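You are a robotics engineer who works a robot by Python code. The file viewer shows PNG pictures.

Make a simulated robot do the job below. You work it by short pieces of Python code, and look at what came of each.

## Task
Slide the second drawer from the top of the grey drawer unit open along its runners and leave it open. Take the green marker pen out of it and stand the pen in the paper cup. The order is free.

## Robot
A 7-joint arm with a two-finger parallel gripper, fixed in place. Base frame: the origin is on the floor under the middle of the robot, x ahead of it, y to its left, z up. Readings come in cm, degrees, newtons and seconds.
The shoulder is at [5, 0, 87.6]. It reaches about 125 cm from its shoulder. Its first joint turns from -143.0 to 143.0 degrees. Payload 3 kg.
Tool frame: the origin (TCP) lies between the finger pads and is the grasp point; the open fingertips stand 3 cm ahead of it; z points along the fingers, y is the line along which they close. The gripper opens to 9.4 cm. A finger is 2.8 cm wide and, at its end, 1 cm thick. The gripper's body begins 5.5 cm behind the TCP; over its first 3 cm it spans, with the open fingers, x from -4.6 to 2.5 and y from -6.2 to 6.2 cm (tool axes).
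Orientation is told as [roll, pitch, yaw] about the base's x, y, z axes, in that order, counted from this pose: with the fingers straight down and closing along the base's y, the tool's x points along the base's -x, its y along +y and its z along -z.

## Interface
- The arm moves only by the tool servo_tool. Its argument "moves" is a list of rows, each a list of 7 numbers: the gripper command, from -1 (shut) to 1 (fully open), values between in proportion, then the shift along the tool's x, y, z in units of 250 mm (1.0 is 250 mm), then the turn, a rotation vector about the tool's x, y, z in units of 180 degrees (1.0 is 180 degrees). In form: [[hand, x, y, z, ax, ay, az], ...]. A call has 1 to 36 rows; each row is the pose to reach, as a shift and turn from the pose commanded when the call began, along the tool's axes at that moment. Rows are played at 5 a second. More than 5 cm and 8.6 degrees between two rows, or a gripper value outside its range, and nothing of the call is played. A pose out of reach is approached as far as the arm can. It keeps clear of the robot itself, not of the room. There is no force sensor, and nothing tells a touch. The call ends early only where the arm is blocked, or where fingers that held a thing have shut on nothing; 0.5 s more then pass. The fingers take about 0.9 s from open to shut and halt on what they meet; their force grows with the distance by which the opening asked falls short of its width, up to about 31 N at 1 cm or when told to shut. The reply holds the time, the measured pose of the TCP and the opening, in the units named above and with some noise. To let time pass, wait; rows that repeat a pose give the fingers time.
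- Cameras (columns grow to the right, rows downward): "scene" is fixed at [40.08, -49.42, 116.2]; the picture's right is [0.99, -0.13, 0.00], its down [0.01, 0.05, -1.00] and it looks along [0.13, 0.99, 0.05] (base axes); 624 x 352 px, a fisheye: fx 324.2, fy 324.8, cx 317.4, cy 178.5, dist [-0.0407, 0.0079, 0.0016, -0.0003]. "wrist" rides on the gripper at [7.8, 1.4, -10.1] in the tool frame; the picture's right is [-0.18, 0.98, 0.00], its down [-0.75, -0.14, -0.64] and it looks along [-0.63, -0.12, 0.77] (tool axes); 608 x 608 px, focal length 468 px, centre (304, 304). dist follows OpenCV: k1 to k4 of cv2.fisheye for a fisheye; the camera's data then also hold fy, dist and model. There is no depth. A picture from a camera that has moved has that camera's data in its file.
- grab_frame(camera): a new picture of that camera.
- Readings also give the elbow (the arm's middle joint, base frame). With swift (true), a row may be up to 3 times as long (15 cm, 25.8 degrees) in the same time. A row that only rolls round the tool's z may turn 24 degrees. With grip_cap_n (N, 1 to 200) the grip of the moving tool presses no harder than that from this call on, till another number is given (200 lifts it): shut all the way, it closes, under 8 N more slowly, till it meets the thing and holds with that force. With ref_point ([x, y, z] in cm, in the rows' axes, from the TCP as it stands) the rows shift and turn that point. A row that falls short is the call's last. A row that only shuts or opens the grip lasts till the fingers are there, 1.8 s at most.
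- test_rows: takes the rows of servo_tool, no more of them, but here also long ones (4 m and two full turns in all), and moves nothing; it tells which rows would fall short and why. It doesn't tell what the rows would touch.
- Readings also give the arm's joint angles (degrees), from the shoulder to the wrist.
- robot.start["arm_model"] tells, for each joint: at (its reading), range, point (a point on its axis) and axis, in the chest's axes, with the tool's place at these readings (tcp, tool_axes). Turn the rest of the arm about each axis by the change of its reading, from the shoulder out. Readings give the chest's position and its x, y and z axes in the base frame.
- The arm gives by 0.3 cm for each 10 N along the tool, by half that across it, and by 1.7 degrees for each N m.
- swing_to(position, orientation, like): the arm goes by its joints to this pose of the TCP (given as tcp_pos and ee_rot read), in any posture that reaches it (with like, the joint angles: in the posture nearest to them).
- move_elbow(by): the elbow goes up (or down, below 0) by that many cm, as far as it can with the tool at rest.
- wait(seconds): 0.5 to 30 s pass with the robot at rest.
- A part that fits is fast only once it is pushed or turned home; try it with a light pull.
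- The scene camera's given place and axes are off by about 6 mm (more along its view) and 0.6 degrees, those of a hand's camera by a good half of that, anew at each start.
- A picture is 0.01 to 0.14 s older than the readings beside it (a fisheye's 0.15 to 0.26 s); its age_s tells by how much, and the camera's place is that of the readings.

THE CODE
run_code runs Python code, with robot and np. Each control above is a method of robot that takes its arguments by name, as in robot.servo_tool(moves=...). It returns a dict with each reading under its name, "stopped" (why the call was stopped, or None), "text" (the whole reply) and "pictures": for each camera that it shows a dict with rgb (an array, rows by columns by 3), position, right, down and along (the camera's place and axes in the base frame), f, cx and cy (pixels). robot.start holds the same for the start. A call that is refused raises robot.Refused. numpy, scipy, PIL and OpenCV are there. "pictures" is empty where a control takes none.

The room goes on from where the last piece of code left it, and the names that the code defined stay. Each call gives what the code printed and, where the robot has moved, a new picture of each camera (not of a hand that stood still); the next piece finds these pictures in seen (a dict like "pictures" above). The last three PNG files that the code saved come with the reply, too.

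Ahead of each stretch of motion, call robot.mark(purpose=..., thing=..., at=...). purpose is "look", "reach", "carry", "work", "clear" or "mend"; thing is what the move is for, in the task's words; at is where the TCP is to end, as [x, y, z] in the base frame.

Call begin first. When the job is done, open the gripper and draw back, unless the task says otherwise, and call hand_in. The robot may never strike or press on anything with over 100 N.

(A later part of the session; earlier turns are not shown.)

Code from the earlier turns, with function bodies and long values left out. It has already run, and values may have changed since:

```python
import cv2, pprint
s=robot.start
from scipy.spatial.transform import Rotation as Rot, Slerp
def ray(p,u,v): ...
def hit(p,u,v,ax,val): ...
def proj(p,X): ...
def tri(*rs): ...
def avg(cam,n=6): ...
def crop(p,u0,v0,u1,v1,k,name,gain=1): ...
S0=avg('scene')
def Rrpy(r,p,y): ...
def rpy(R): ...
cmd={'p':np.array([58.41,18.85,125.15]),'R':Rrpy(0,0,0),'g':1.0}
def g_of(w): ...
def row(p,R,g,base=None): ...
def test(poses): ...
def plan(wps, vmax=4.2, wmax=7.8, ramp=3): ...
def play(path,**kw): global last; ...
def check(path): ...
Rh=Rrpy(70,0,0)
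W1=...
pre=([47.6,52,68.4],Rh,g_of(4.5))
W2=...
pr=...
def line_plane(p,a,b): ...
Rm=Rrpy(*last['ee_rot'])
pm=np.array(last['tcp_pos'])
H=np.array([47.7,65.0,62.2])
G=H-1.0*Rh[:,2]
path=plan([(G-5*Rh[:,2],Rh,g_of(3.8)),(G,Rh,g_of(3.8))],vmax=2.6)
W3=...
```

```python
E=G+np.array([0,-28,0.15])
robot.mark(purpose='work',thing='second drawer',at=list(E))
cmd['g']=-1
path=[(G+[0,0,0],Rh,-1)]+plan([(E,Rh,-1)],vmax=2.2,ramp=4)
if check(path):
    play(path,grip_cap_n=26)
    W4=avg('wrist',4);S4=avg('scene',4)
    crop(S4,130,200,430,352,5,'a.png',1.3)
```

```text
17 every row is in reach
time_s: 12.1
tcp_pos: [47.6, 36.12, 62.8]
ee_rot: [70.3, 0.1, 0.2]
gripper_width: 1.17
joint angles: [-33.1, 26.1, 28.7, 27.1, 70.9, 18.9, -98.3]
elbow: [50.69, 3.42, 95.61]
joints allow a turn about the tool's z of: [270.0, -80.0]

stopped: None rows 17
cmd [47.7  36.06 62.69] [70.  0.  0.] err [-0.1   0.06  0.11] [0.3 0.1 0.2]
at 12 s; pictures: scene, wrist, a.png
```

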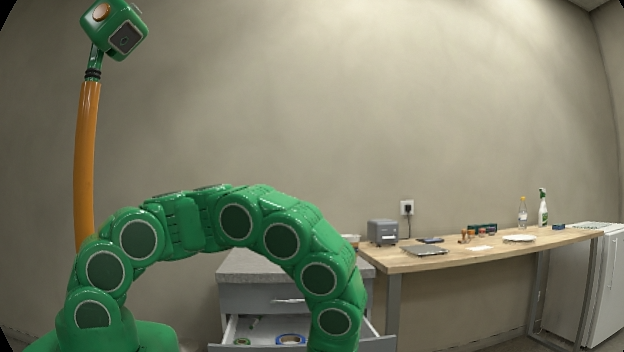

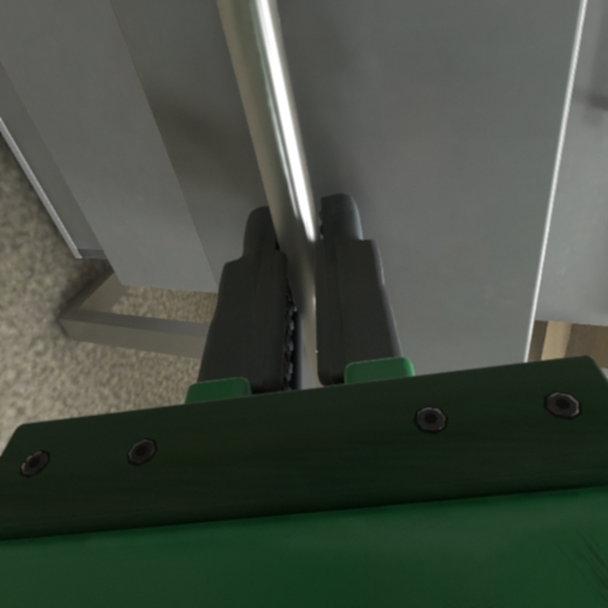

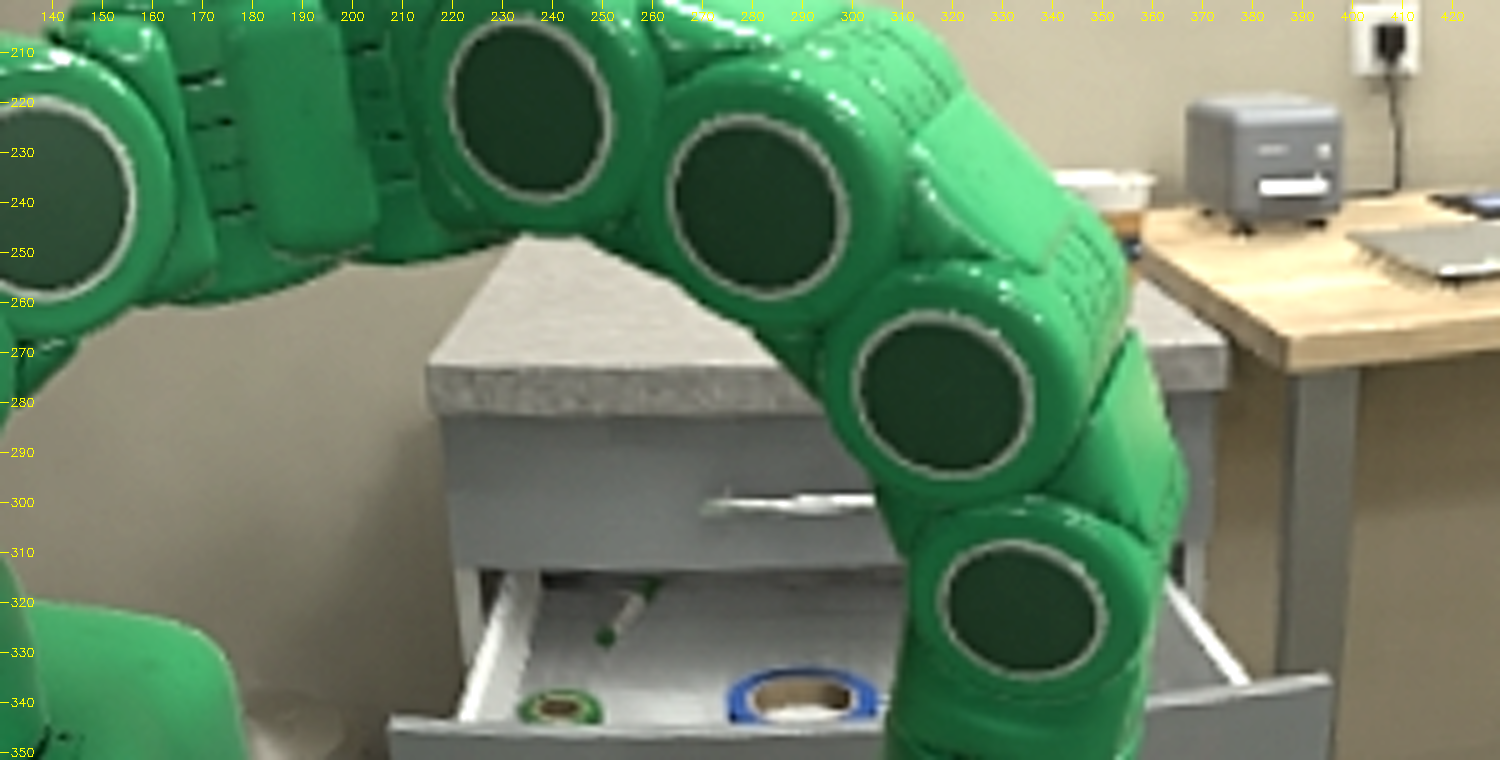

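```python
from scipy.optimize import least_squares
# correct the scene camera with points known from the wrist pictures
kn=[((323.8,298.7),(57.6,65,76.1)),((324.8,330.8),(57.66,65,62.4)),((371,307.8),hit(W1,327,218.5,1,69)),((370.3,337.3),hit(W1,255.5,204,1,69))]
kn.append(((395.3,334.8),hit(W1,327,218.5,1,69)+[0,-28,-0.1]))
for uv,X in kn: print(uv,np.array(X),proj(S0,X))
def adj(p,x):
    q=dict(p);Q=Rot.from_rotvec(np.radians(x[3:])).as_matrix()
    q['position']=p['position']+x[:3]
    for k in('right','down','along'):q[k]=Q@p[k]
    return q
f=lambda x:np.r_[np.concatenate([(proj(adj(S0,x),X)[0]-uv)/0.6 for uv,X in kn]),x[:3]/[.6,1,.6],x[3:]/.6]
xs=least_squares(f,np.zeros(6)).x;print(xs,f(xs))
Sc=adj(S4,xs)
for z in (57.5,58.5,59.5): print(z,hit(Sc,250,327.5,2,z),hit(Sc,260.5,315.5,2,z),hit(Sc,242,341,2,z),hit(Sc,290,339,2,z+1))
print('FL',hit(Sc,215.5,272.5,1,66),'FR',hit(Sc,375.3,268,1,66))
print('front top L',hit(Sc,207.5,343,1,41),'side',hit(Sc,222,343,2,66),hit(Sc,231,314,2,66))
crop(S4,215,300,315,352,14,'a.png',1.5)
```

```text
(323.8, 298.7) [57.6 65.  76.1] [[324.54 301.74]]
(324.8, 330.8) [57.66 65.   62.4 ] [[324.49 334.02]]
(371, 307.8) [77.38 69.   68.94] [[371.86 311.65]]
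(370.3, 337.3) [77.64 69.   55.09] [[370.88 341.42]]
(395.3, 334.8) [77.38 41.   68.84] [[396.19 339.91]]
[-0.07 -1.04 -0.2  -0.25  0.73 -0.3 ] [ 0.22 -0.51 -0.78 -0.44  0.08 -0.01  0.34  0.27  0.22  0.81 -0.12 -1.04
 -0.33 -0.41  1.22 -0.51]
57.5 [27.74 81.45 57.5 ] [31.87 96.11 57.5 ] [25.38 67.53 57.5 ] [44.38 66.9  58.5 ]
58.5 [27.95 79.19 58.5 ] [32.01 93.6  58.5 ] [25.63 65.51 58.5 ] [44.31 64.86 59.5 ]
59.5 [28.16 76.94 59.5 ] [32.15 91.1  59.5 ] [25.88 63.49 59.5 ] [44.23 62.82 60.5 ]
FL [17.54 66.   86.64] FR [77.78 66.   86.57]
front top L [17.63 41.   69.48] side [20.88 48.37 66.  ] [20.7  76.26 66.  ]
at 12 s; pictures: a.png
```

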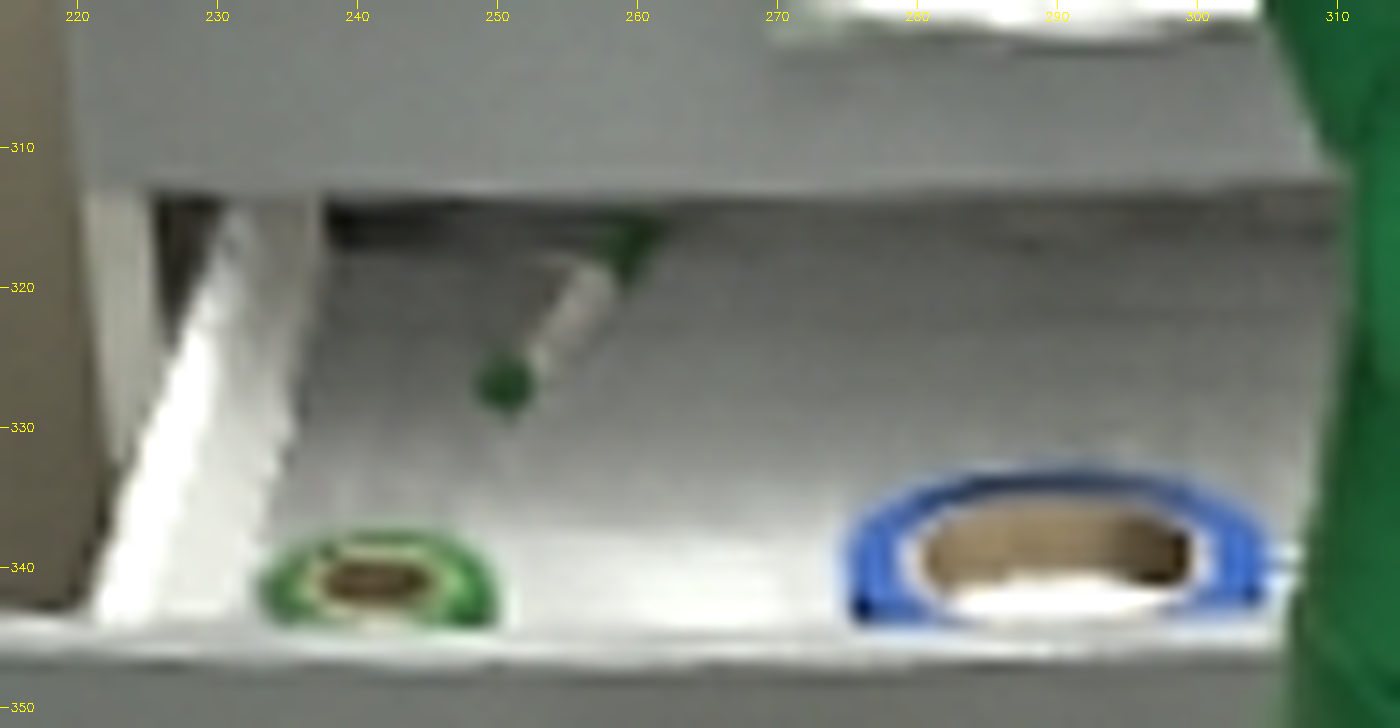

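```python
for z in (70,74,78,82):
    print(z,[hit(Sc,*uv,2,z) for uv in [(135,319.5),(160,322),(171,326),(177,335),(180,350),(55,331),(35,340),(24,350)]])
crop(S4,0,240,240,352,6,'a.png',1.5)
for d in (10,15,20,24,28):
    print(d,test([(cmd['p']+[0,-d,0],Rh),(cmd['p']+[0,-d,0]-5*Rh[:,2],Rh)])['text'])
```

```text
70 [array([-12.94,  53.63,  70.  ]), array([-2.73, 53.97, 70.  ]), array([ 2.41, 51.31, 70.  ]), array([ 6.65, 44.3 , 70.  ]), array([10.5 , 33.81, 70.  ]), array([-36.45,  31.66,  70.  ]), array([-38.46,  21.83,  70.  ]), array([-37.02,  13.97,  70.  ])]
74 [array([-8.34, 44.58, 74.  ]), array([ 0.98, 44.89, 74.  ]), array([ 5.68, 42.46, 74.  ]), array([ 9.55, 36.06, 74.  ]), array([13.06, 26.48, 74.  ]), array([-29.8 ,  24.52,  74.  ]), array([-31.64,  15.54,  74.  ]), array([-30.32,   8.37,  74.  ])]
78 [array([-3.73, 35.53, 78.  ]), array([ 4.7 , 35.81, 78.  ]), array([ 8.95, 33.61, 78.  ]), array([12.45, 27.82, 78.  ]), array([15.63, 19.15, 78.  ]), array([-23.15,  17.38,  78.  ]), array([-24.82,   9.26,  78.  ]), array([-23.63,   2.77,  78.  ])]
82 [array([ 0.87, 26.48, 82.  ]), array([ 8.42, 26.73, 82.  ]), array([12.22, 24.76, 82.  ]), array([15.35, 19.58, 82.  ]), array([18.2 , 11.82, 82.  ]), array([-16.51,  10.24,  82.  ]), array([-17.99,   2.97,  82.  ]), array([-16.93,  -2.84,  82.  ])]
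10 every row is in reach
15 every row is in reach
20 every row is in reach
24 every row is in reach
28 every row is in reach
at 12 s; pictures: scene, wrist, a.png
```

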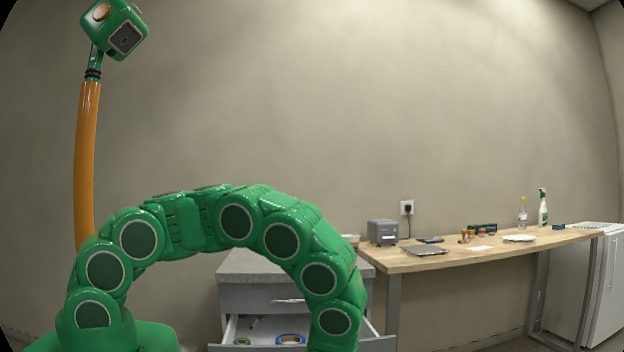

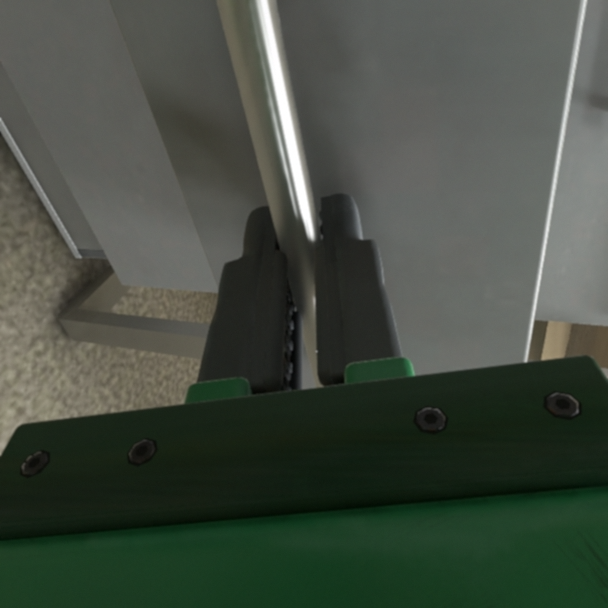

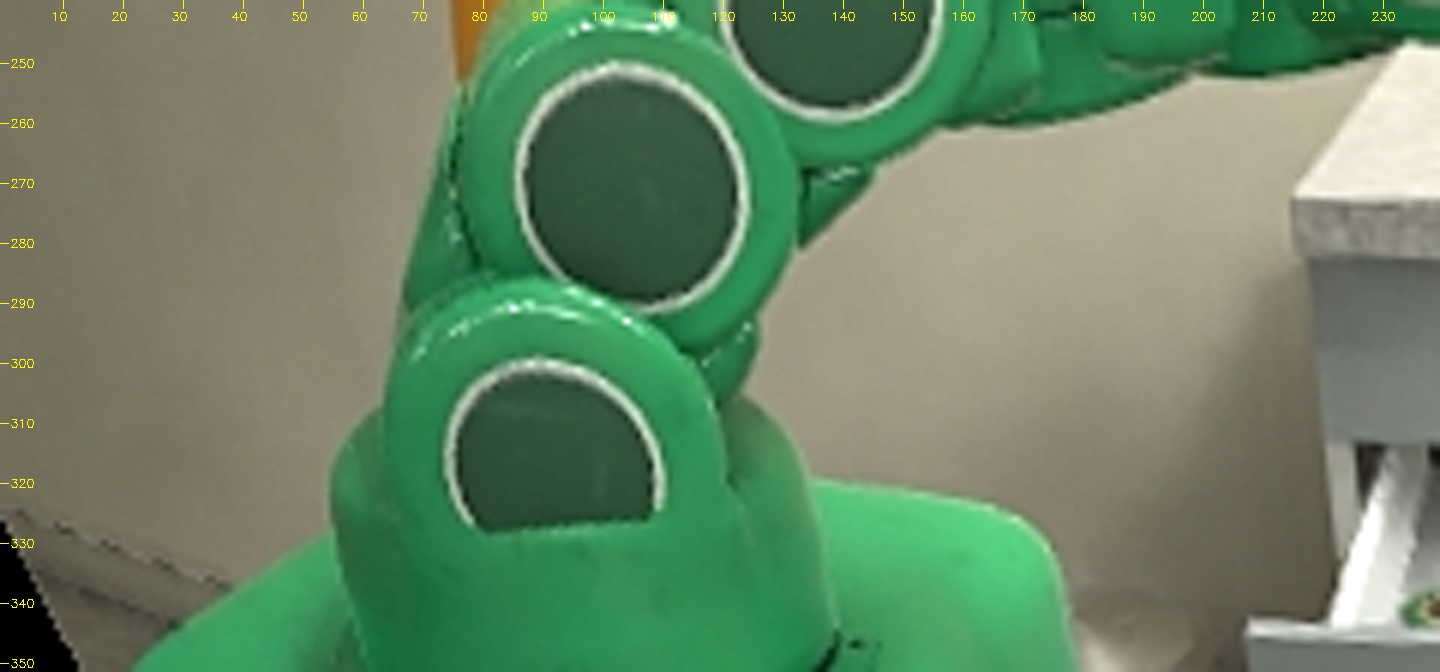

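```python
S4=avg('scene',10);Sc=adj(S4,xs)
g=S4['rgb'].astype(int).mean(2).round().astype(int)
np.set_printoptions(linewidth=220)
print('   ',np.arange(218,244))
for v in range(312,344,3): print(v,g[v,218:244])
print('   ',np.arange(360,384))
for v in range(312,340,3): print(v,g[v,360:384])
for u in (240,245,270,285,300): print(u,g[308:330,u])
crop(S4,205,300,405,352,8,'a.png',1.1)
```

```text
[218 219 220 221 222 223 224 225 226 227 228 229 230 231 232 233 234 235 236 237 238 239 240 241 242 243]
312 [63 64 71 82 79 79 80 81 83 84 84 83 82 82 82 82 82 84 85 86 86 88 88 89 90 89]
315 [ 63  61  63  97  99 100  99  80  23  27  29  31  47  81  82  69  67  68  67  71  23  11  17  20  22  22]
318 [ 61  60  57  86 100 101 100 100  36  25  29  50  94  86  87  82  75  73  75  74  57  45  47  46  46  45]
321 [ 61  60  57  75 103 107 107 103  53  34  72 136 131 118 102  86  80  83  79  64  52  53  53  54  54  54]
324 [ 60  59  57  62 104 108 108 103  89  81 163 165 136 115 106  95  98  92  74  58  57  56  58  59  59  57]
327 [ 59  59  57  53  90 106 107 106 114 174 189 173 145 123 115 116 116  92  64  63  63  63  63  64  64  64]
330 [ 58  57  56  53  73 100 103 131 178 195 185 163 143 140 135 132 132 123  80  76  77  77  79  78  75  75]
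333 [ 57  56  56  54  52  67 112 171 196 188 173 152 149 146 142 143 140  94  92  93  95  97  97  94  94  94]
336 [ 57  57  56  52  42 120 178 200 192 174 156 154 153 151 149 143 110 106 103 103 104 108 106 104 102 105]
339 [ 56  56  50  43 107 173 208 201 170 158 155 155 154 156 157 147 122  96  82  79  57  85 101 101 100  98]
342 [ 51  48  42  90 180 212 212 173 159 155 156 156 157 155 139  94  59  58  84  99  68  45  44  48  44  43]
    [360 361 362 363 364 365 366 367 368 369 370 371 372 373 374 375 376 377 378 379 380 381 382 383]
312 [100  97  92  86  51  36  49 110 108 107 101  79  82  83  83  83  84  83  84  84  84  83  84  85]
315 [ 97  94  98 119  72  45  56 120 113 113 100  78  83  84  84  84  84  86  86  86  85  86  86  86]
318 [ 96  99 113 139 173 160 139 118 108 113 103  89  85  86  87  87  87  88  88  88  88  88  88  89]
321 [101 103 103 103 103 158 187 190 165 119  98  87  86  87  88  88  88  89  89  88  88  89  88  91]
324 [113 105 105 104 103  97 109 150 202 220 170 116  77  82  87  89  88  90  90  89  90  89  89  90]
327 [119  98 101 102 101 102  99  93 107 143 208 229 189 126  76  81  86  89  89  89  89  90  89  90]
330 [104  97 101 100  99 101 101 101 101 101  99 142 192 223 218 154  98  81  85  87  88  88  89  89]
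333 [102  99 100  99  99  99  99 101 101 102 104 102  92 125 175 223 229 191 130  77  83  85  86  86]
336 [ 98 101 108 103  98  96  95  94  96  98  98  98  97  93  86 105 164 217 218 173 124 117 126 131]
339 [132 137 139 144 143 144 145 147 147 149 148 145 145 134 131 119 104 109 101  93  82  76  77  78]
240 [86 86 85 86 88 75 44 17 18 23 47 50 52 53 53 54 58 60 62 63 68 73]
245 [86 86 86 87 89 82 37 26 28 33 45 52 55 55 56 54 59 61 63 65 68 72]
270 [84 86 88 88 90 92 57 54 56 57 60 62 62 65 65 68 71 74 76 77 80 84]
285 [82 83 85 87 90 71 51 50 51 51 58 60 62 63 62 64 69 70 72 74 77 79]
300 [81 81 83 87 84 70 45 45 47 52 56 59 62 65 61 66 70 71 72 72 78 82]
at 12 s; pictures: a.png
```

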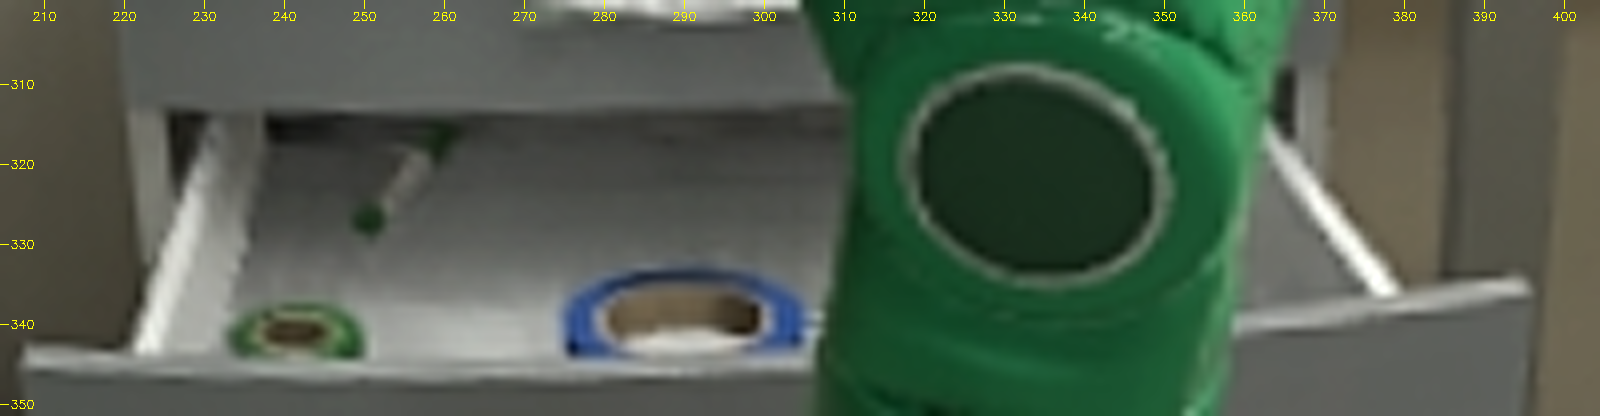

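```python
for z in (64,65,66,67):
    a=hit(Sc,221.3,342,2,z);b=hit(Sc,379.9,336,2,z);c=hit(Sc,375.7,336,2,z);d=hit(Sc,225,342,2,z)
    print(z,a,d,c,b,(a[0]+b[0])/2)
for z in (56,57,58,59,60,62):
    print(z,hit(Sc,235.4,330,2,z),hit(Sc,236.8,321,2,z),'back',hit(Sc,238,317.4,2,z))
```

```text
64 [19.75 53.12 64.  ] [21.06 53.23 64.  ] [74.28 52.17 64.  ] [75.71 51.69 64.  ] 47.73387677209023
65 [20.14 51.12 65.  ] [21.43 51.24 65.  ] [73.62 50.19 65.  ] [75.03 49.73 65.  ] 47.58536169386028
66 [20.53 49.13 66.  ] [21.79 49.24 66.  ] [72.96 48.22 66.  ] [74.34 47.77 66.  ] 47.43684661563031
67 [20.92 47.14 67.  ] [22.16 47.25 67.  ] [72.3  46.25 67.  ] [73.65 45.8  67.  ] 47.28833153740036
56 [21.14 81.79 56.  ] [20.7  92.46 56.  ] back [20.81 97.15 56.  ]
57 [21.46 79.58 57.  ] [21.02 90.08 57.  ] back [21.13 94.69 57.  ]
58 [21.77 77.38 58.  ] [21.34 87.7  58.  ] back [21.45 92.23 58.  ]
59 [22.08 75.18 59.  ] [21.66 85.31 59.  ] back [21.77 89.77 59.  ]
60 [22.4  72.97 60.  ] [21.98 82.93 60.  ] back [22.09 87.31 60.  ]
62 [23.03 68.56 62.  ] [22.63 78.17 62.  ] back [22.73 82.39 62.  ]
at 12 s; pictures: none, as the robot has not moved
```

```python
def barpos(p):
    g=p['rgb'][20:140,190:340].astype(float).mean(2); w=np.clip(g-190,0,None)
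    return float((w*np.arange(190,340)).sum()/w.sum())
b0=barpos(W4);print(b0,barpos(W3))
robot.mark(purpose='work',thing='second drawer',at=list(G+[0,-39.5,0.15]))
r=play(plan([(G+[0,-39.5,0.15],Rh,-1)],vmax=1.8,ramp=3),grip_cap_n=15)
W5=avg('wrist',2);print('bar',barpos(W5)-b0)
S5=adj(avg('scene',6),xs);crop(S5,160,290,420,352,6,'a.png',1.2)
```

```text
278.0687320846256 276.9852359483018
time_s: 14.3
tcp_pos: [47.55, 24.68, 62.76]
ee_rot: [70.0, 0.1, 0.2]
gripper_width: 1.17
joint angles: [-14.3, 26.2, 25.3, 28.0, 59.1, 18.2, -98.3]
elbow: [50.73, -8.42, 95.62]
joints allow a turn about the tool's z of: [270.0, -80.0]

stopped: None rows 9
cmd [47.7  24.56 62.69] [70.  0.  0.] err [-0.15  0.12  0.07] [-0.   0.1  0.2]
bar 0.89874344724808
at 14 s; pictures: scene, wrist, a.png
```

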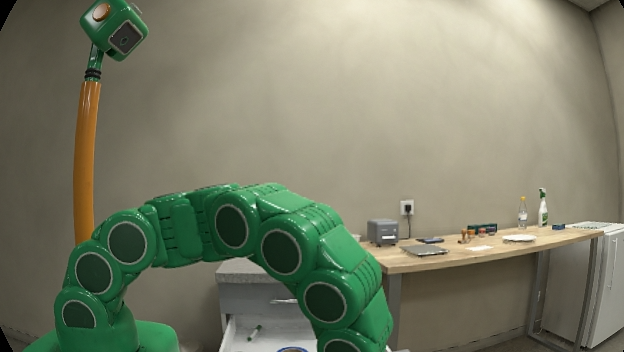

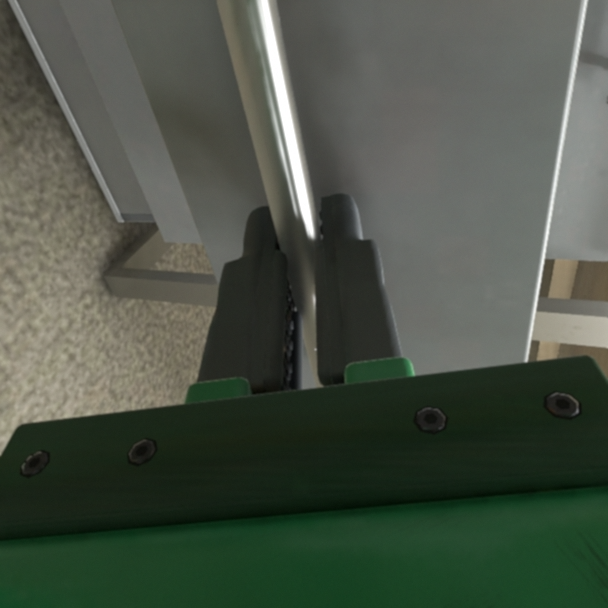

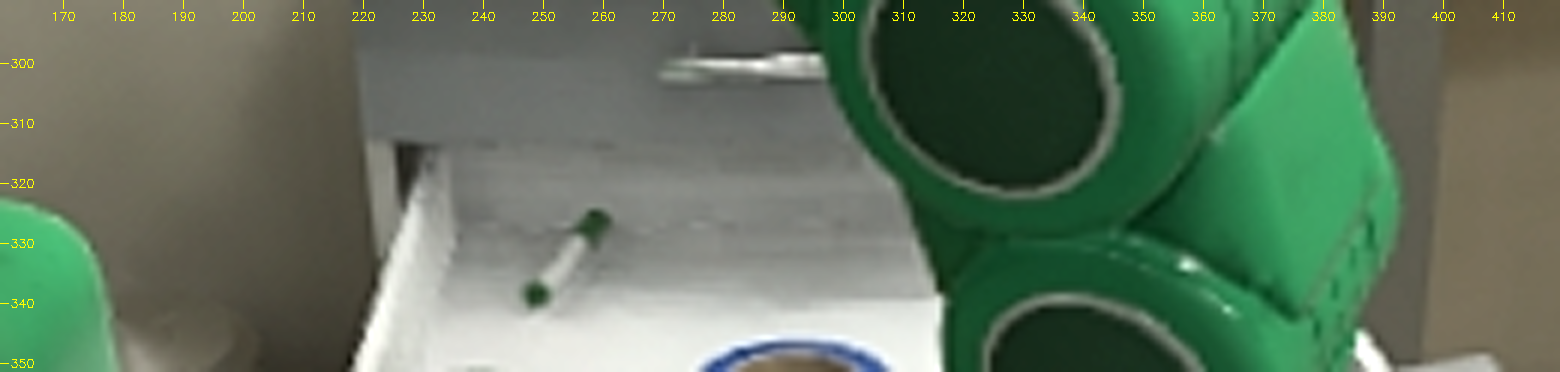

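```python
print(hit(S5,248.7,338.6,2,58.2),hit(S5,259,326,2,58.2))
robot.mark(purpose='work',thing='second drawer',at=list(G+[0,-48.5,0.15]))
for d in (41.7,43.9,46.1,48.3):
    r=play(plan([(G+[0,-d,0.15],Rh,-1)],vmax=1.2,ramp=1))
    W5=avg('wrist',2);sl=barpos(W5)-b0;lag=r['tcp_pos'][1]-cmd['p'][1]
    print(d,'bar',sl,'lag',lag)
    if abs(sl)>4 or lag>0.3 or r['stopped']: break
S5=adj(avg('scene',6),xs);crop(S5,160,290,420,352,6,'a.png',1.2)
```

```text
[28.05 68.45 58.2 ] [31.72 81.56 58.2 ]
time_s: 15.0
tcp_pos: [47.69, 22.38, 62.74]
ee_rot: [70.1, 0.0, 0.1]
gripper_width: 1.17
joint angles: [-10.8, 26.3, 24.7, 27.9, 56.6, 18.3, -97.6]
elbow: [50.41, -10.63, 95.94]
joints allow a turn about the tool's z of: [270.0, -80.0]

stopped: None rows 2
cmd [47.7  22.36 62.69] [70.  0.  0.] err [-0.01  0.02  0.05] [0.1 0.  0.1]
41.7 bar 0.632179913048958 lag 0.019692620785907167
time_s: 15.7
tcp_pos: [47.48, 20.19, 62.85]
ee_rot: [70.1, 0.0, 0.1]
gripper_width: 1.17
joint angles: [-7.6, 26.3, 24.0, 27.9, 54.2, 18.4, -96.6]
elbow: [50.14, -12.98, 95.8]
joints allow a turn about the tool's z of: [270.0, -80.0]

stopped: None rows 2
cmd [47.7  20.16 62.69] [70.  0.  0.] err [-0.22  0.03  0.16] [0.1 0.  0.1]
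43.9 bar 0.8522347354004864 lag 0.029692620785905177
time_s: 16.6
tcp_pos: [47.68, 19.13, 62.87]
ee_rot: [70.6, 0.0, 0.0]
gripper_width: 1.17
joint angles: [-5.9, 26.4, 23.6, 27.7, 52.8, 18.7, -96.0]
elbow: [49.71, -14.33, 95.76]
joints allow a turn about the tool's z of: [270.0, -80.0]

stopped: stopped in row 2: the arm was blocked; the commanded pose is now the measured one rows 2
cmd [47.7  17.96 62.69] [70.  0.  0.] err [-0.02  1.17  0.18] [0.6 0.  0. ]
46.1 bar 2.8859066813649292 lag 1.1696926207859057
at 17 s; pictures: scene, wrist, a.png
```

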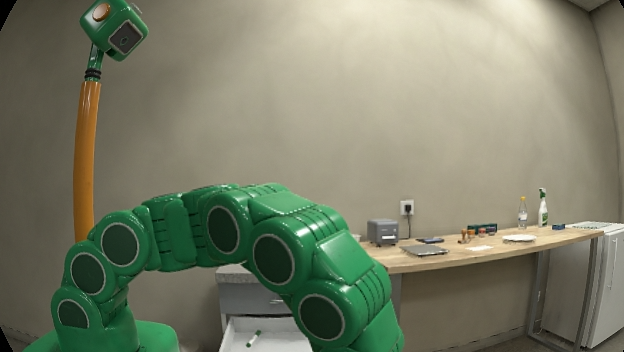

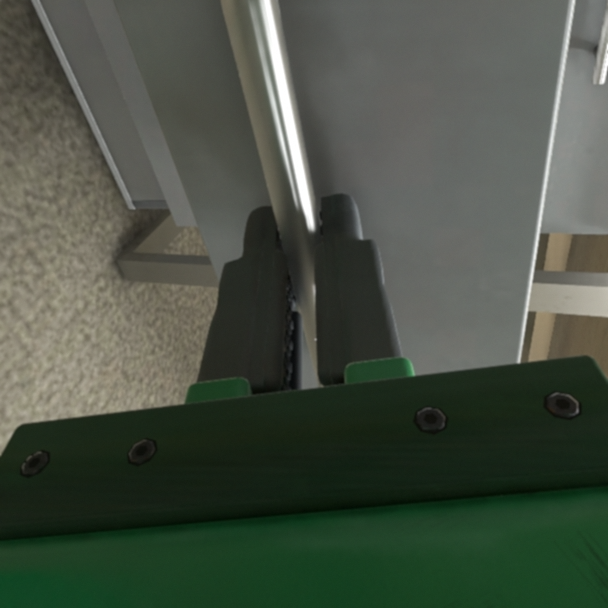

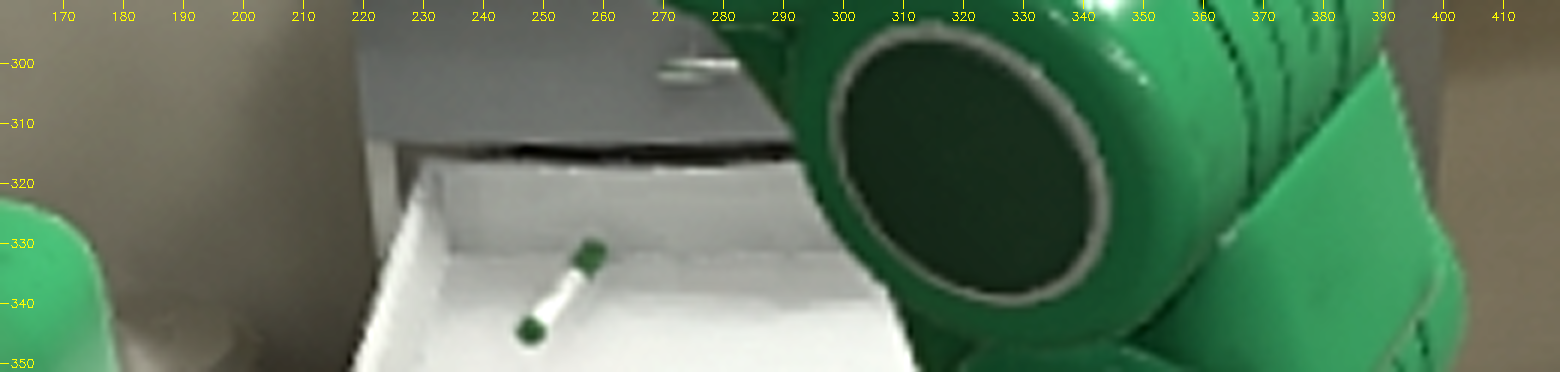

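```python
cmd['p']=np.array(last['tcp_pos']);cmd['R']=Rrpy(*last['ee_rot'])
data=[([-17.03,6.88,-1.36,14.05,2.6,34.37,18.57],[58.42,18.82,125.14],[0,0,0],[32.89,10.24,150.94]),
([-25.9,7.4,27.3,29.4,5.6,9.8,-6.1],[53.03,32.98,98.99],[51.9,.3,.1],[41.35,-4.62,129.87]),
([-52.5,23.3,29.6,25.9,86.4,17.5,-92.0],[47.48,51.88,68.62],[69.8,.1,-.2],[47.88,17.84,101.6]),
([-68.1,27.9,24.2,20.2,103.8,20.6,-77.1],[47.53,64.09,62.79],[70.1,.2,.1],[43.06,32.91,96.33]),
([-33.1,26.1,28.7,27.1,70.9,18.9,-98.3],[47.6,36.12,62.8],[70.3,.1,.2],[50.69,3.42,95.61]),
([-10.8,26.3,24.7,27.9,56.6,18.3,-97.6],[47.69,22.38,62.74],[70.1,0,.1],[50.41,-10.63,95.94])]
def rx(a):c,s=np.cos(a),np.sin(a);return np.array([[1,0,0],[0,c,-s],[0,s,c]])
def ry(a):c,s=np.cos(a),np.sin(a);return np.array([[c,0,s],[0,1,0],[-s,0,c]])
def rz(a):c,s=np.cos(a),np.sin(a);return np.array([[c,-s,0],[s,c,0],[0,0,1]])
def fk(q,L):
    q=np.radians(q);p=np.array([5,0,87.6]);R=rz(-q[0]);pts=[p]
    seq=[(L[0],ry(q[1]))]+[(L[1],ry(q[1]))]*2+[(L[1],rx(q[2]))]*2+[(L[2],ry(q[3]))]*4+[(8.18,rz(q[4])),(L[3],ry(q[5]))]+[(L[4],ry(q[5]))]*2+[(6,rz(q[6])),(13.5,np.eye(3))]
    for l,Q in seq:
        p=p+l*R[:,2];R=R@Q;pts.append(p)
    return np.array(pts),R
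def res(L):
    o=[]
    for q,p,e,el in data:
        P,R=fk(q,L);o+=list(P[-1]-p)+list(P[9]-el)
    return np.array(o)
Lf=least_squares(res,[8.5,8.16,8.16,6,7]).x;print(Lf,np.abs(res(Lf)).max())
for q,p,e,el in data: print(rpy(fk(q,Lf)[1]),e)
A=hit(S5,247.9,344.6,2,58.2);B=hit(S5,258.3,331.3,2,58.2);print(A,B,np.linalg.norm(B-A),np.degrees(np.arctan2(B[0]-A[0],B[1]-A[1])))
# cup: circles fitted to outline points
Sc0=adj(S0,xs)
def circ(c,r,n=720):
    a=np.linspace(0,2*np.pi,n);return np.array(c)+r*np.stack([np.cos(a),np.sin(a),0*a],1)
def dist(p,c,r,pts):
    uv=proj(p,circ(c,r));return [np.min(np.linalg.norm(uv-np.array(x),axis=1)) for x in pts]
rimW=[(605.5,115.2),(580.5,207),(576.3,200),(578,182),(583.3,160),(590.5,140),(599,122),(600,169),(592,190),(606,148)]
botW=[(476,165),(477,150),(481,136),(487,127),(478,176.5)]
rimS=[(337.8,235.3),(360.7,235),(349,233.3)];botS=[(341,261.3),(356,261),(348.5,263.3)]
def rc(x): return np.r_[dist(W1,[x[0],x[1],x[2]],x[3],rimW),dist(W1,[x[0],x[1],x[4]],x[5],botW),dist(Sc0,[x[0],x[1],x[2]],x[3],rimS),dist(Sc0,[x[0],x[1],x[4]],x[5],botS),(x[4]-86.6)*2]
xc=least_squares(rc,[69.5,78,98,4.6,86.6,3],diff_step=1e-3).x;print(xc,rc(xc))
print('counter edge',[hit(W1,435.5,175,1,y) for y in (65.5,66,67)],[hit(Sc0,340,270.5,1,y) for y in (65.5,66,67)])
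```

```text
[8.55 8.17 8.18 7.01 8.15] 0.368863854854224
[-0.01 -0.02  0.01] [0, 0, 0]
[51.77  0.39  0.2 ] [51.9, 0.3, 0.1]
[69.84 -0.09 -0.08] [69.8, 0.1, -0.2]
[70.16  0.32  0.26] [70.1, 0.2, 0.1]
[70.25  0.14  0.14] [70.3, 0.1, 0.2]
[70.06 -0.03 -0.06] [70.1, 0, 0.1]
[28.09 62.92 58.2 ] [31.62 75.79 58.2 ] 13.342577851739355 15.371097958259798
[70.3  78.74 97.82  4.9  86.67  3.1 ] [2.14 1.36 0.51 1.51 1.67 0.97 0.06 1.48 0.99 1.63 0.48 0.38 0.69 0.14 0.59 0.21 0.57 1.11 0.93 0.69 0.6  0.14]
counter edge [array([66.85, 65.5 , 86.78]), array([67.12, 66.  , 86.53]), array([67.67, 67.  , 86.03])] [array([63.81, 65.5 , 86.68]), array([63.92, 66.  , 86.56]), array([64.12, 67.  , 86.3 ])]
at 17 s; pictures: none, as the robot has not moved
```

```python
lim=np.array(s['arm_model']['range'])
Z=np.array([0,0,1.])
def Rtilt(psi,th,tw=0):
    u=np.array([np.sin(np.radians(psi)),np.cos(np.radians(psi)),0]);t=np.radians(th)
    z=u*np.sin(t)-Z*np.cos(t);x=u*np.cos(t)+Z*np.sin(t)
    return np.stack([x,np.cross(z,x),z],1)@rz(np.radians(tw))
def perr(q,p,R):
    P,Q=fk(q,Lf);return np.r_[P[-1]-p,30*Rot.from_matrix(Q@R.T).as_rotvec()]
rad=np.array([8,8,7.5,7.5,7,7,6.5,6.3,6,5.7,5.3,5,4.8,4.6,4,0])
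def boxd(p,lo,hi): return np.linalg.norm(np.maximum(0,np.maximum(np.array(lo)-p,p-np.array(hi))),axis=-1)
def clear(q):
    P,_=fk(q,Lf);P=P[:-1];r=rad[:-1]
    P=np.r_[P,(P[1:]+P[:-1])/2];r=np.r_[r,(r[1:]+r[:-1])/2]
    return round(float((boxd(P,[17.5,66,0],[78,127,86.6])-r).min()),1),round(float((boxd(P,[17.5,24,55],[78,69,69])-r).min()),1)
def family(p,R):
    for j3 in (-30,-15,0,15,30):
        out=[]
        for j5 in (-120,-40,40,120):
          for j6 in (-15,15):
            x0=np.array([-60,15,20,j5,j6,0.]);idx=[0,1,3,4,5,6];lo=lim[idx,0].copy();hi=lim[idx,1].copy();lo[-1]=-400;hi[-1]=400
            so=least_squares(lambda x:perr(np.insert(x,2,j3),p,R),x0,bounds=(lo,hi),max_nfev=40)
            q=np.insert(so.x,2,j3);q[6]=(q[6]+180)%360-180
            if so.cost<1e-3 and not any(np.abs(q-o).max()<2 for o in out): out.append(q)
        for q in out: print('  ',q.round(0),clear(q))
Gp=np.array([28.4,64.2,60.7]);Rg=Rtilt(15.4,45)
print('grasp',rpy(Rg));family(Gp,Rg)
for psi in (15,40,80):
    print('cup',psi);family(np.array([69.5,77.5,101.]),Rtilt(psi,45,180))
```

```text
grasp [   0.    45.  -105.4]
   [ -48.   22.  -30.   27.    9.  -14. -150.] (7.0, -2.8)
   [ -59.   23.  -15.   28.    2.  -16. -165.] (7.0, -2.8)
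   [-68.  23.   0.  29.  -6. -16. 179.] (7.0, -2.8)
   [-77.  23.  15.  28. -14. -15. 164.] (7.0, -2.8)
   [-88.  22.  30.  27. -21. -13. 151.] (7.0, -2.8)
   [-88.  22.  30.  27. 159.  13. -29.] (7.0, -2.8)
cup 15
   [ -44.   27.    0.   -1. -156.  -21.  146.] (19.9, 24.8)
   [-44.  27.   0.  -1.  24.  21. -34.] (19.9, 24.8)
cup 40
   [-28.  27. -15.  -1.  -3.  19.  10.] (19.9, 24.8)
   [-50.  24.   0.   4.  -0.  15.   0.] (19.9, 24.8)
   [-73.  27.  15.  -1.   2.  19.  -9.] (19.9, 24.8)
cup 80
at 17 s; pictures: none, as the robot has not moved
```

```python
def sl(Ra,Rb,t): return Slerp([0,1],Rot.from_matrix([Ra,Rb]))(t).as_matrix()
Rc=cmd['R'].copy()
for psi,th in ((12,40),(15,40),(15,45),(12,35)):
    Rg=Rtilt(psi,th);Gp=np.array([28.4,64.3,60.8]);Pp=Gp-11*Rg[:,2]+[1,0,1.5]
    way=[(cmd['p']-4.5*Rc[:,2],Rc),([46.5,15.5,72],sl(Rc,Rg,.12)),([41,28,78],sl(Rc,Rg,.5)),([32,46,76.5],sl(Rc,Rg,.9)),(Pp,Rg),(Gp,Rg)]
    print(psi,th,test(way)['text'])
    up=[(Gp+[0,-3,4],Rg),(Gp+[1,-16,10],Rg),([32,46,82],Rtilt(psi,th,-10)),([42,50,102],Rtilt(20,45,-70)),([56,62,114],Rtilt(30,50,-140)),([69,77,114],Rtilt(40,50,-180)),([69,77,101],Rtilt(40,50,-180))]
    print('   ',test(way+up)['text'])
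family(Gp,Rtilt(12,40))
crop(S0,305,70,395,175,10,'a.png',1.5)
```

```text
12 40 would fall short: row 3, 4, 5, 6 (row 3: joint 4 at its end (1 is at the shoulder); short by 7.7 cm and 19.0 degrees; another posture of the arm reaches the last pose)
    would fall short: row 3, 4, 5, 6, 7, 8, 9, 10, 11 (row 3: joint 4 at its end (1 is at the shoulder); short by 7.7 cm and 19.0 degrees; another posture of the arm reaches the last pose)
15 40 would fall short: row 3, 4, 5, 6 (row 3: joint 4 at its end (1 is at the shoulder); short by 7.6 cm and 20.0 degrees; another posture of the arm reaches the last pose)
    would fall short: row 3, 4, 5, 6, 7, 8, 9, 10, 11 (row 3: joint 4 at its end (1 is at the shoulder); short by 7.6 cm and 20.0 degrees; another posture of the arm reaches the last pose)
15 45 would fall short: row 3, 4, 5, 6 (row 3: joint 4 at its end (1 is at the shoulder); short by 7.3 cm and 19.0 degrees; another posture of the arm reaches the last pose)
    would fall short: row 3, 4, 5, 6, 7, 8, 9, 10, 11 (row 3: joint 4 at its end (1 is at the shoulder); short by 7.3 cm and 19.0 degrees; another posture of the arm reaches the last pose)
12 35 would fall short: row 3, 4, 5, 6 (row 3: joint 4 at its end (1 is at the shoulder); short by 8.4 cm and 23.0 degrees; another posture of the arm reaches the last pose)
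    would fall short: row 3, 4, 5, 6, 7, 8, 9, 10, 11 (row 3: joint 4 at its end (1 is at the shoulder); short by 8.4 cm and 23.0 degrees; another posture of the arm reaches the last pose)
   [ -46.   22.  -30.   26.   -2.  -12. -146.] (6.2, -1.9)
   [ -57.   22.  -15.   28.   -6.  -13. -163.] (6.2, -1.9)
   [ -67.   23.    0.   28.  -11.  -13. -180.] (6.2, -1.9)
   [-77.  22.  15.  27. -16. -12. 163.] (6.2, -1.9)
   [-89.  22.  30.  26. -20. -10. 148.] (6.2, -1.9)
   [-89.  22.  30.  26. 160.  10. -32.] (6.2, -1.9)
at 17 s; pictures: scene, wrist, a.png
```

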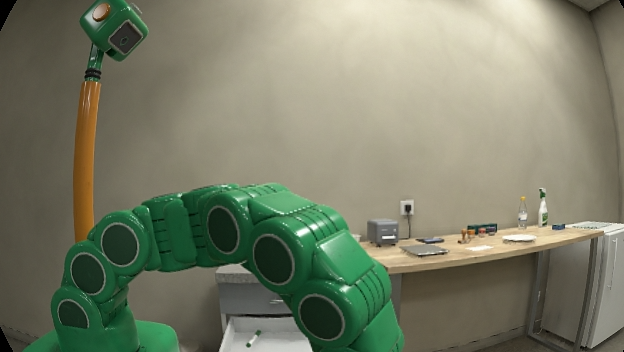

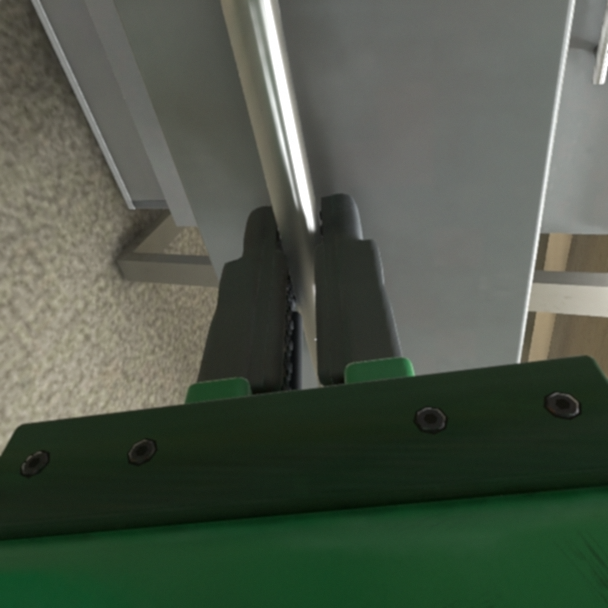

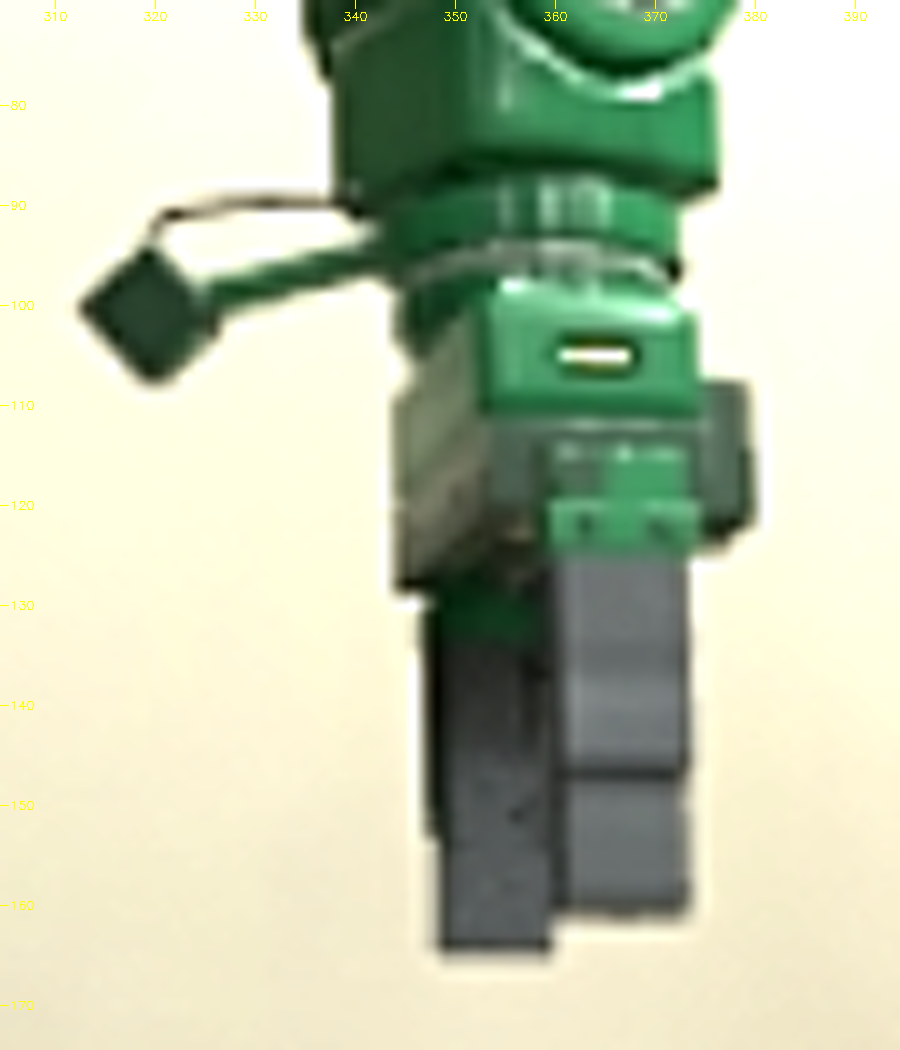

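```python
def ik(p,R,q0,j3=None):
    q0=np.array(q0,float);w=np.array([1,3,2,4,1,3,1])*0.002
    f=lambda q:np.r_[perr(q,p,R),w*(q-q0),0 if j3 is None else (q[2]-j3)*.1]
    so=least_squares(f,np.clip(q0,lim[:,0]+.01,lim[:,1]-.01),bounds=(lim[:,0],lim[:,1]));return so.x,np.abs(perr(so.x,p,R)).max()
q0=np.array(last['joint angles'])
Rg=Rtilt(13,40);Gp=np.array([28.4,64.3,60.8]);Pp=Gp+[-0.5,-6,8]
pa=np.array([49,17,71.5]);Ra=sl(Rc,Rg,.1)
qa,e=ik(pa,Ra,q0,24);print(qa,e)
qb,e=ik(Pp,Rg,[-89,22,30,26,160,10,-32],30);print(qb,e)
qg,e=ik(Gp,Rg,qb,30);print(qg,e)
arc=[]
for t in np.linspace(0,1,7):
    q=qa+(qb-qa)*t;P,R=fk(q,Lf);arc.append((P[-1],R));print(P[-1],R[:,2],R[:,0],clear(q))
way=[(cmd['p']-4.5*Rc[:,2],Rc)]+arc+[(Gp,Rg)]
print(test(way)['text'])
```

```text
[  2.34  21.82  23.99  30.78  47.98  14.95 -81.06] 0.0002595280903818775
[-69.51  18.34  21.88  32.05 164.    12.88 -37.19] 1.2059438469626365
[-89.09  21.86  29.97  25.89 161.58   9.72 -32.28] 0.0005030065419617813
[49.  17.  71.5] [ 0.05  0.93 -0.36] [-0.98  0.11  0.13] (57.6, 16.9)
[51.19 26.14 72.16] [ 0.09  0.92 -0.38] [-0.9   0.23  0.36] (48.3, 9.2)
[50.99 35.06 72.18] [ 0.11  0.9  -0.43] [-0.76  0.35  0.55] (39.1, 5.0)
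[48.39 43.22 71.67] [ 0.12  0.86 -0.49] [-0.55  0.47  0.69] (30.4, 5.3)
[43.53 50.11 70.74] [ 0.13  0.81 -0.57] [-0.32  0.58  0.75] (22.9, 5.4)
[36.7  55.22 69.56] [ 0.12  0.75 -0.65] [-0.07  0.66  0.74] (16.9, 5.4)
[28.31 58.19 68.35] [ 0.11  0.66 -0.74] [0.17 0.73 0.67] (12.7, 5.4)
would fall short: row 9 (row 9: joint 5 at its end (1 is at the shoulder); short by 6.0 cm and 3.0 degrees; another posture of the arm reaches the last pose)
at 17 s; pictures: scene, wrist
```

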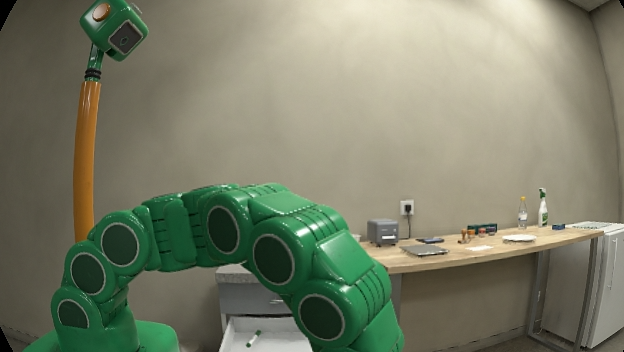

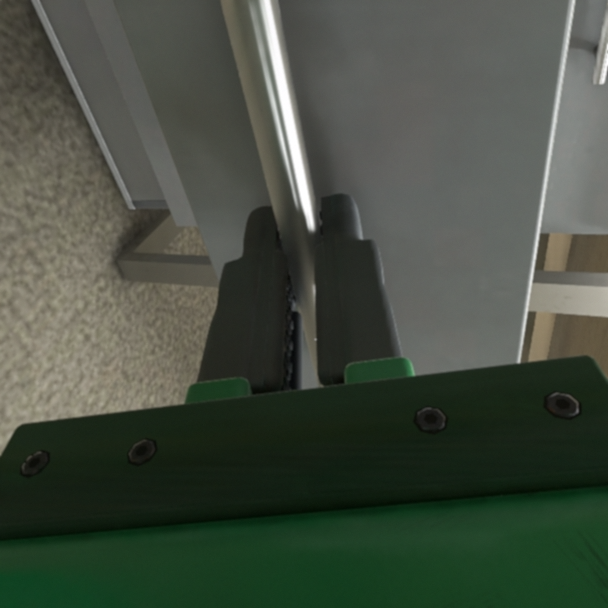

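```python
Rg=Rtilt(14,40);Pp=np.array([28.3,58.5,70.0])
qb,e=ik(Pp,Rg,[-84,22,24,27,-18,-11,154],24);print(qb,e)
qg,e=ik(Gp,Rg,qb,24);print(qg,e,clear(qg))
pa=np.array([48.5,16.5,73]);Ra=Rrpy(55,0,0)@rz(np.radians(10))
qa,e=ik(pa,Ra,q0);print(qa,e)
arc=[]
for t in np.linspace(0,1,17):
    q=qa+(qb-qa)*t;P,R=fk(q,Lf);arc.append((P[-1],R))
    print(q.round(0),P[-1],R[:,2],R[:,0],clear(q))
way=[(cmd['p']-4.5*Rc[:,2],Rc)]+arc+[(Gp,Rg)]
print(test(way)['text'])
```

```text
[-72.38  17.22  23.98  32.05  -4.52 -12.54 132.79] 0.00032958301591179406
[-84.31  22.16  24.    26.76 -15.39 -10.97 153.24] 0.00044250519294986544 (6.1, -1.9)
[  3.62  18.57  16.83  32.45  58.07  11.42 -78.44] 0.00036511617438993025
[  4.  19.  17.  32.  58.  11. -78.] [48.5 16.5 73. ] [-0.    0.82 -0.57] [-0.98  0.1   0.14] (56.6, 18.0)
[ -1.  18.  17.  32.  54.  10. -65.] [46.69 18.57 71.68] [-0.08  0.77 -0.63] [-0.95  0.13  0.28] (53.8, 15.4)
[ -6.  18.  18.  32.  50.   8. -52.] [45.1  20.39 70.41] [-0.15  0.71 -0.69] [-0.91  0.18  0.38] (51.2, 13.0)
[-11.  18.  18.  32.  46.   7. -39.] [43.77 22.06 69.23] [-0.19  0.65 -0.74] [-0.86  0.25  0.44] (48.7, 10.8)
[-15.  18.  19.  32.  42.   5. -26.] [42.7  23.67 68.15] [-0.21  0.58 -0.79] [-0.81  0.35  0.48] (46.2, 8.7)
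[-20.  18.  19.  32.  39.   4. -12.] [41.87 25.33 67.19] [-0.22  0.51 -0.83] [-0.76  0.45  0.48] (43.6, 6.9)
[-25.  18.  20.  32.  35.   2.   1.] [41.25 27.12 66.38] [-0.21  0.46 -0.87] [-0.7   0.55  0.46] (41.0, 5.6)
[-30.  18.  20.  32.  31.   1.  14.] [40.77 29.12 65.73] [-0.18  0.41 -0.89] [-0.64  0.64  0.42] (38.4, 4.8)
[-34.  18.  20.  32.  27.  -1.  27.] [40.35 31.38 65.27] [-0.14  0.37 -0.92] [-0.58  0.72  0.38] (35.6, 4.7)
[-39.  18.  21.  32.  23.  -2.  40.] [39.91 33.94 65.02] [-0.1   0.35 -0.93] [-0.5   0.79  0.35] (32.8, 4.6)
[-44.  18.  21.  32.  19.  -4.  54.] [39.35 36.81 64.98] [-0.04  0.35 -0.94] [-0.42  0.84  0.33] (29.9, 4.6)
[-49.  18.  22.  32.  15.  -5.  67.] [38.57 39.99 65.19] [ 0.01  0.36 -0.93] [-0.33  0.88  0.34] (26.9, 4.8)
[-53.  18.  22.  32.  11.  -7.  80.] [37.47 43.44 65.63] [ 0.06  0.39 -0.92] [-0.23  0.9   0.37] (23.8, 5.0)
[-58.  17.  23.  32.   7.  -8.  93.] [35.96 47.1  66.34] [ 0.1   0.43 -0.9 ] [-0.13  0.9   0.42] (20.7, 5.4)
[-63.  17.  23.  32.   3. -10. 106.] [33.96 50.9  67.3 ] [ 0.13  0.49 -0.86] [-0.03  0.87  0.49] (17.7, 5.9)
[-68.  17.  24.  32.  -1. -11. 120.] [31.42 54.73 68.52] [ 0.15  0.55 -0.82] [0.08 0.82 0.57] (14.7, 6.6)
[-72.  17.  24.  32.  -5. -13. 133.] [28.3 58.5 70. ] [ 0.16  0.62 -0.77] [0.19 0.74 0.64] (11.9, 7.3)
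every row is in reach
at 17 s; pictures: scene, wrist
```

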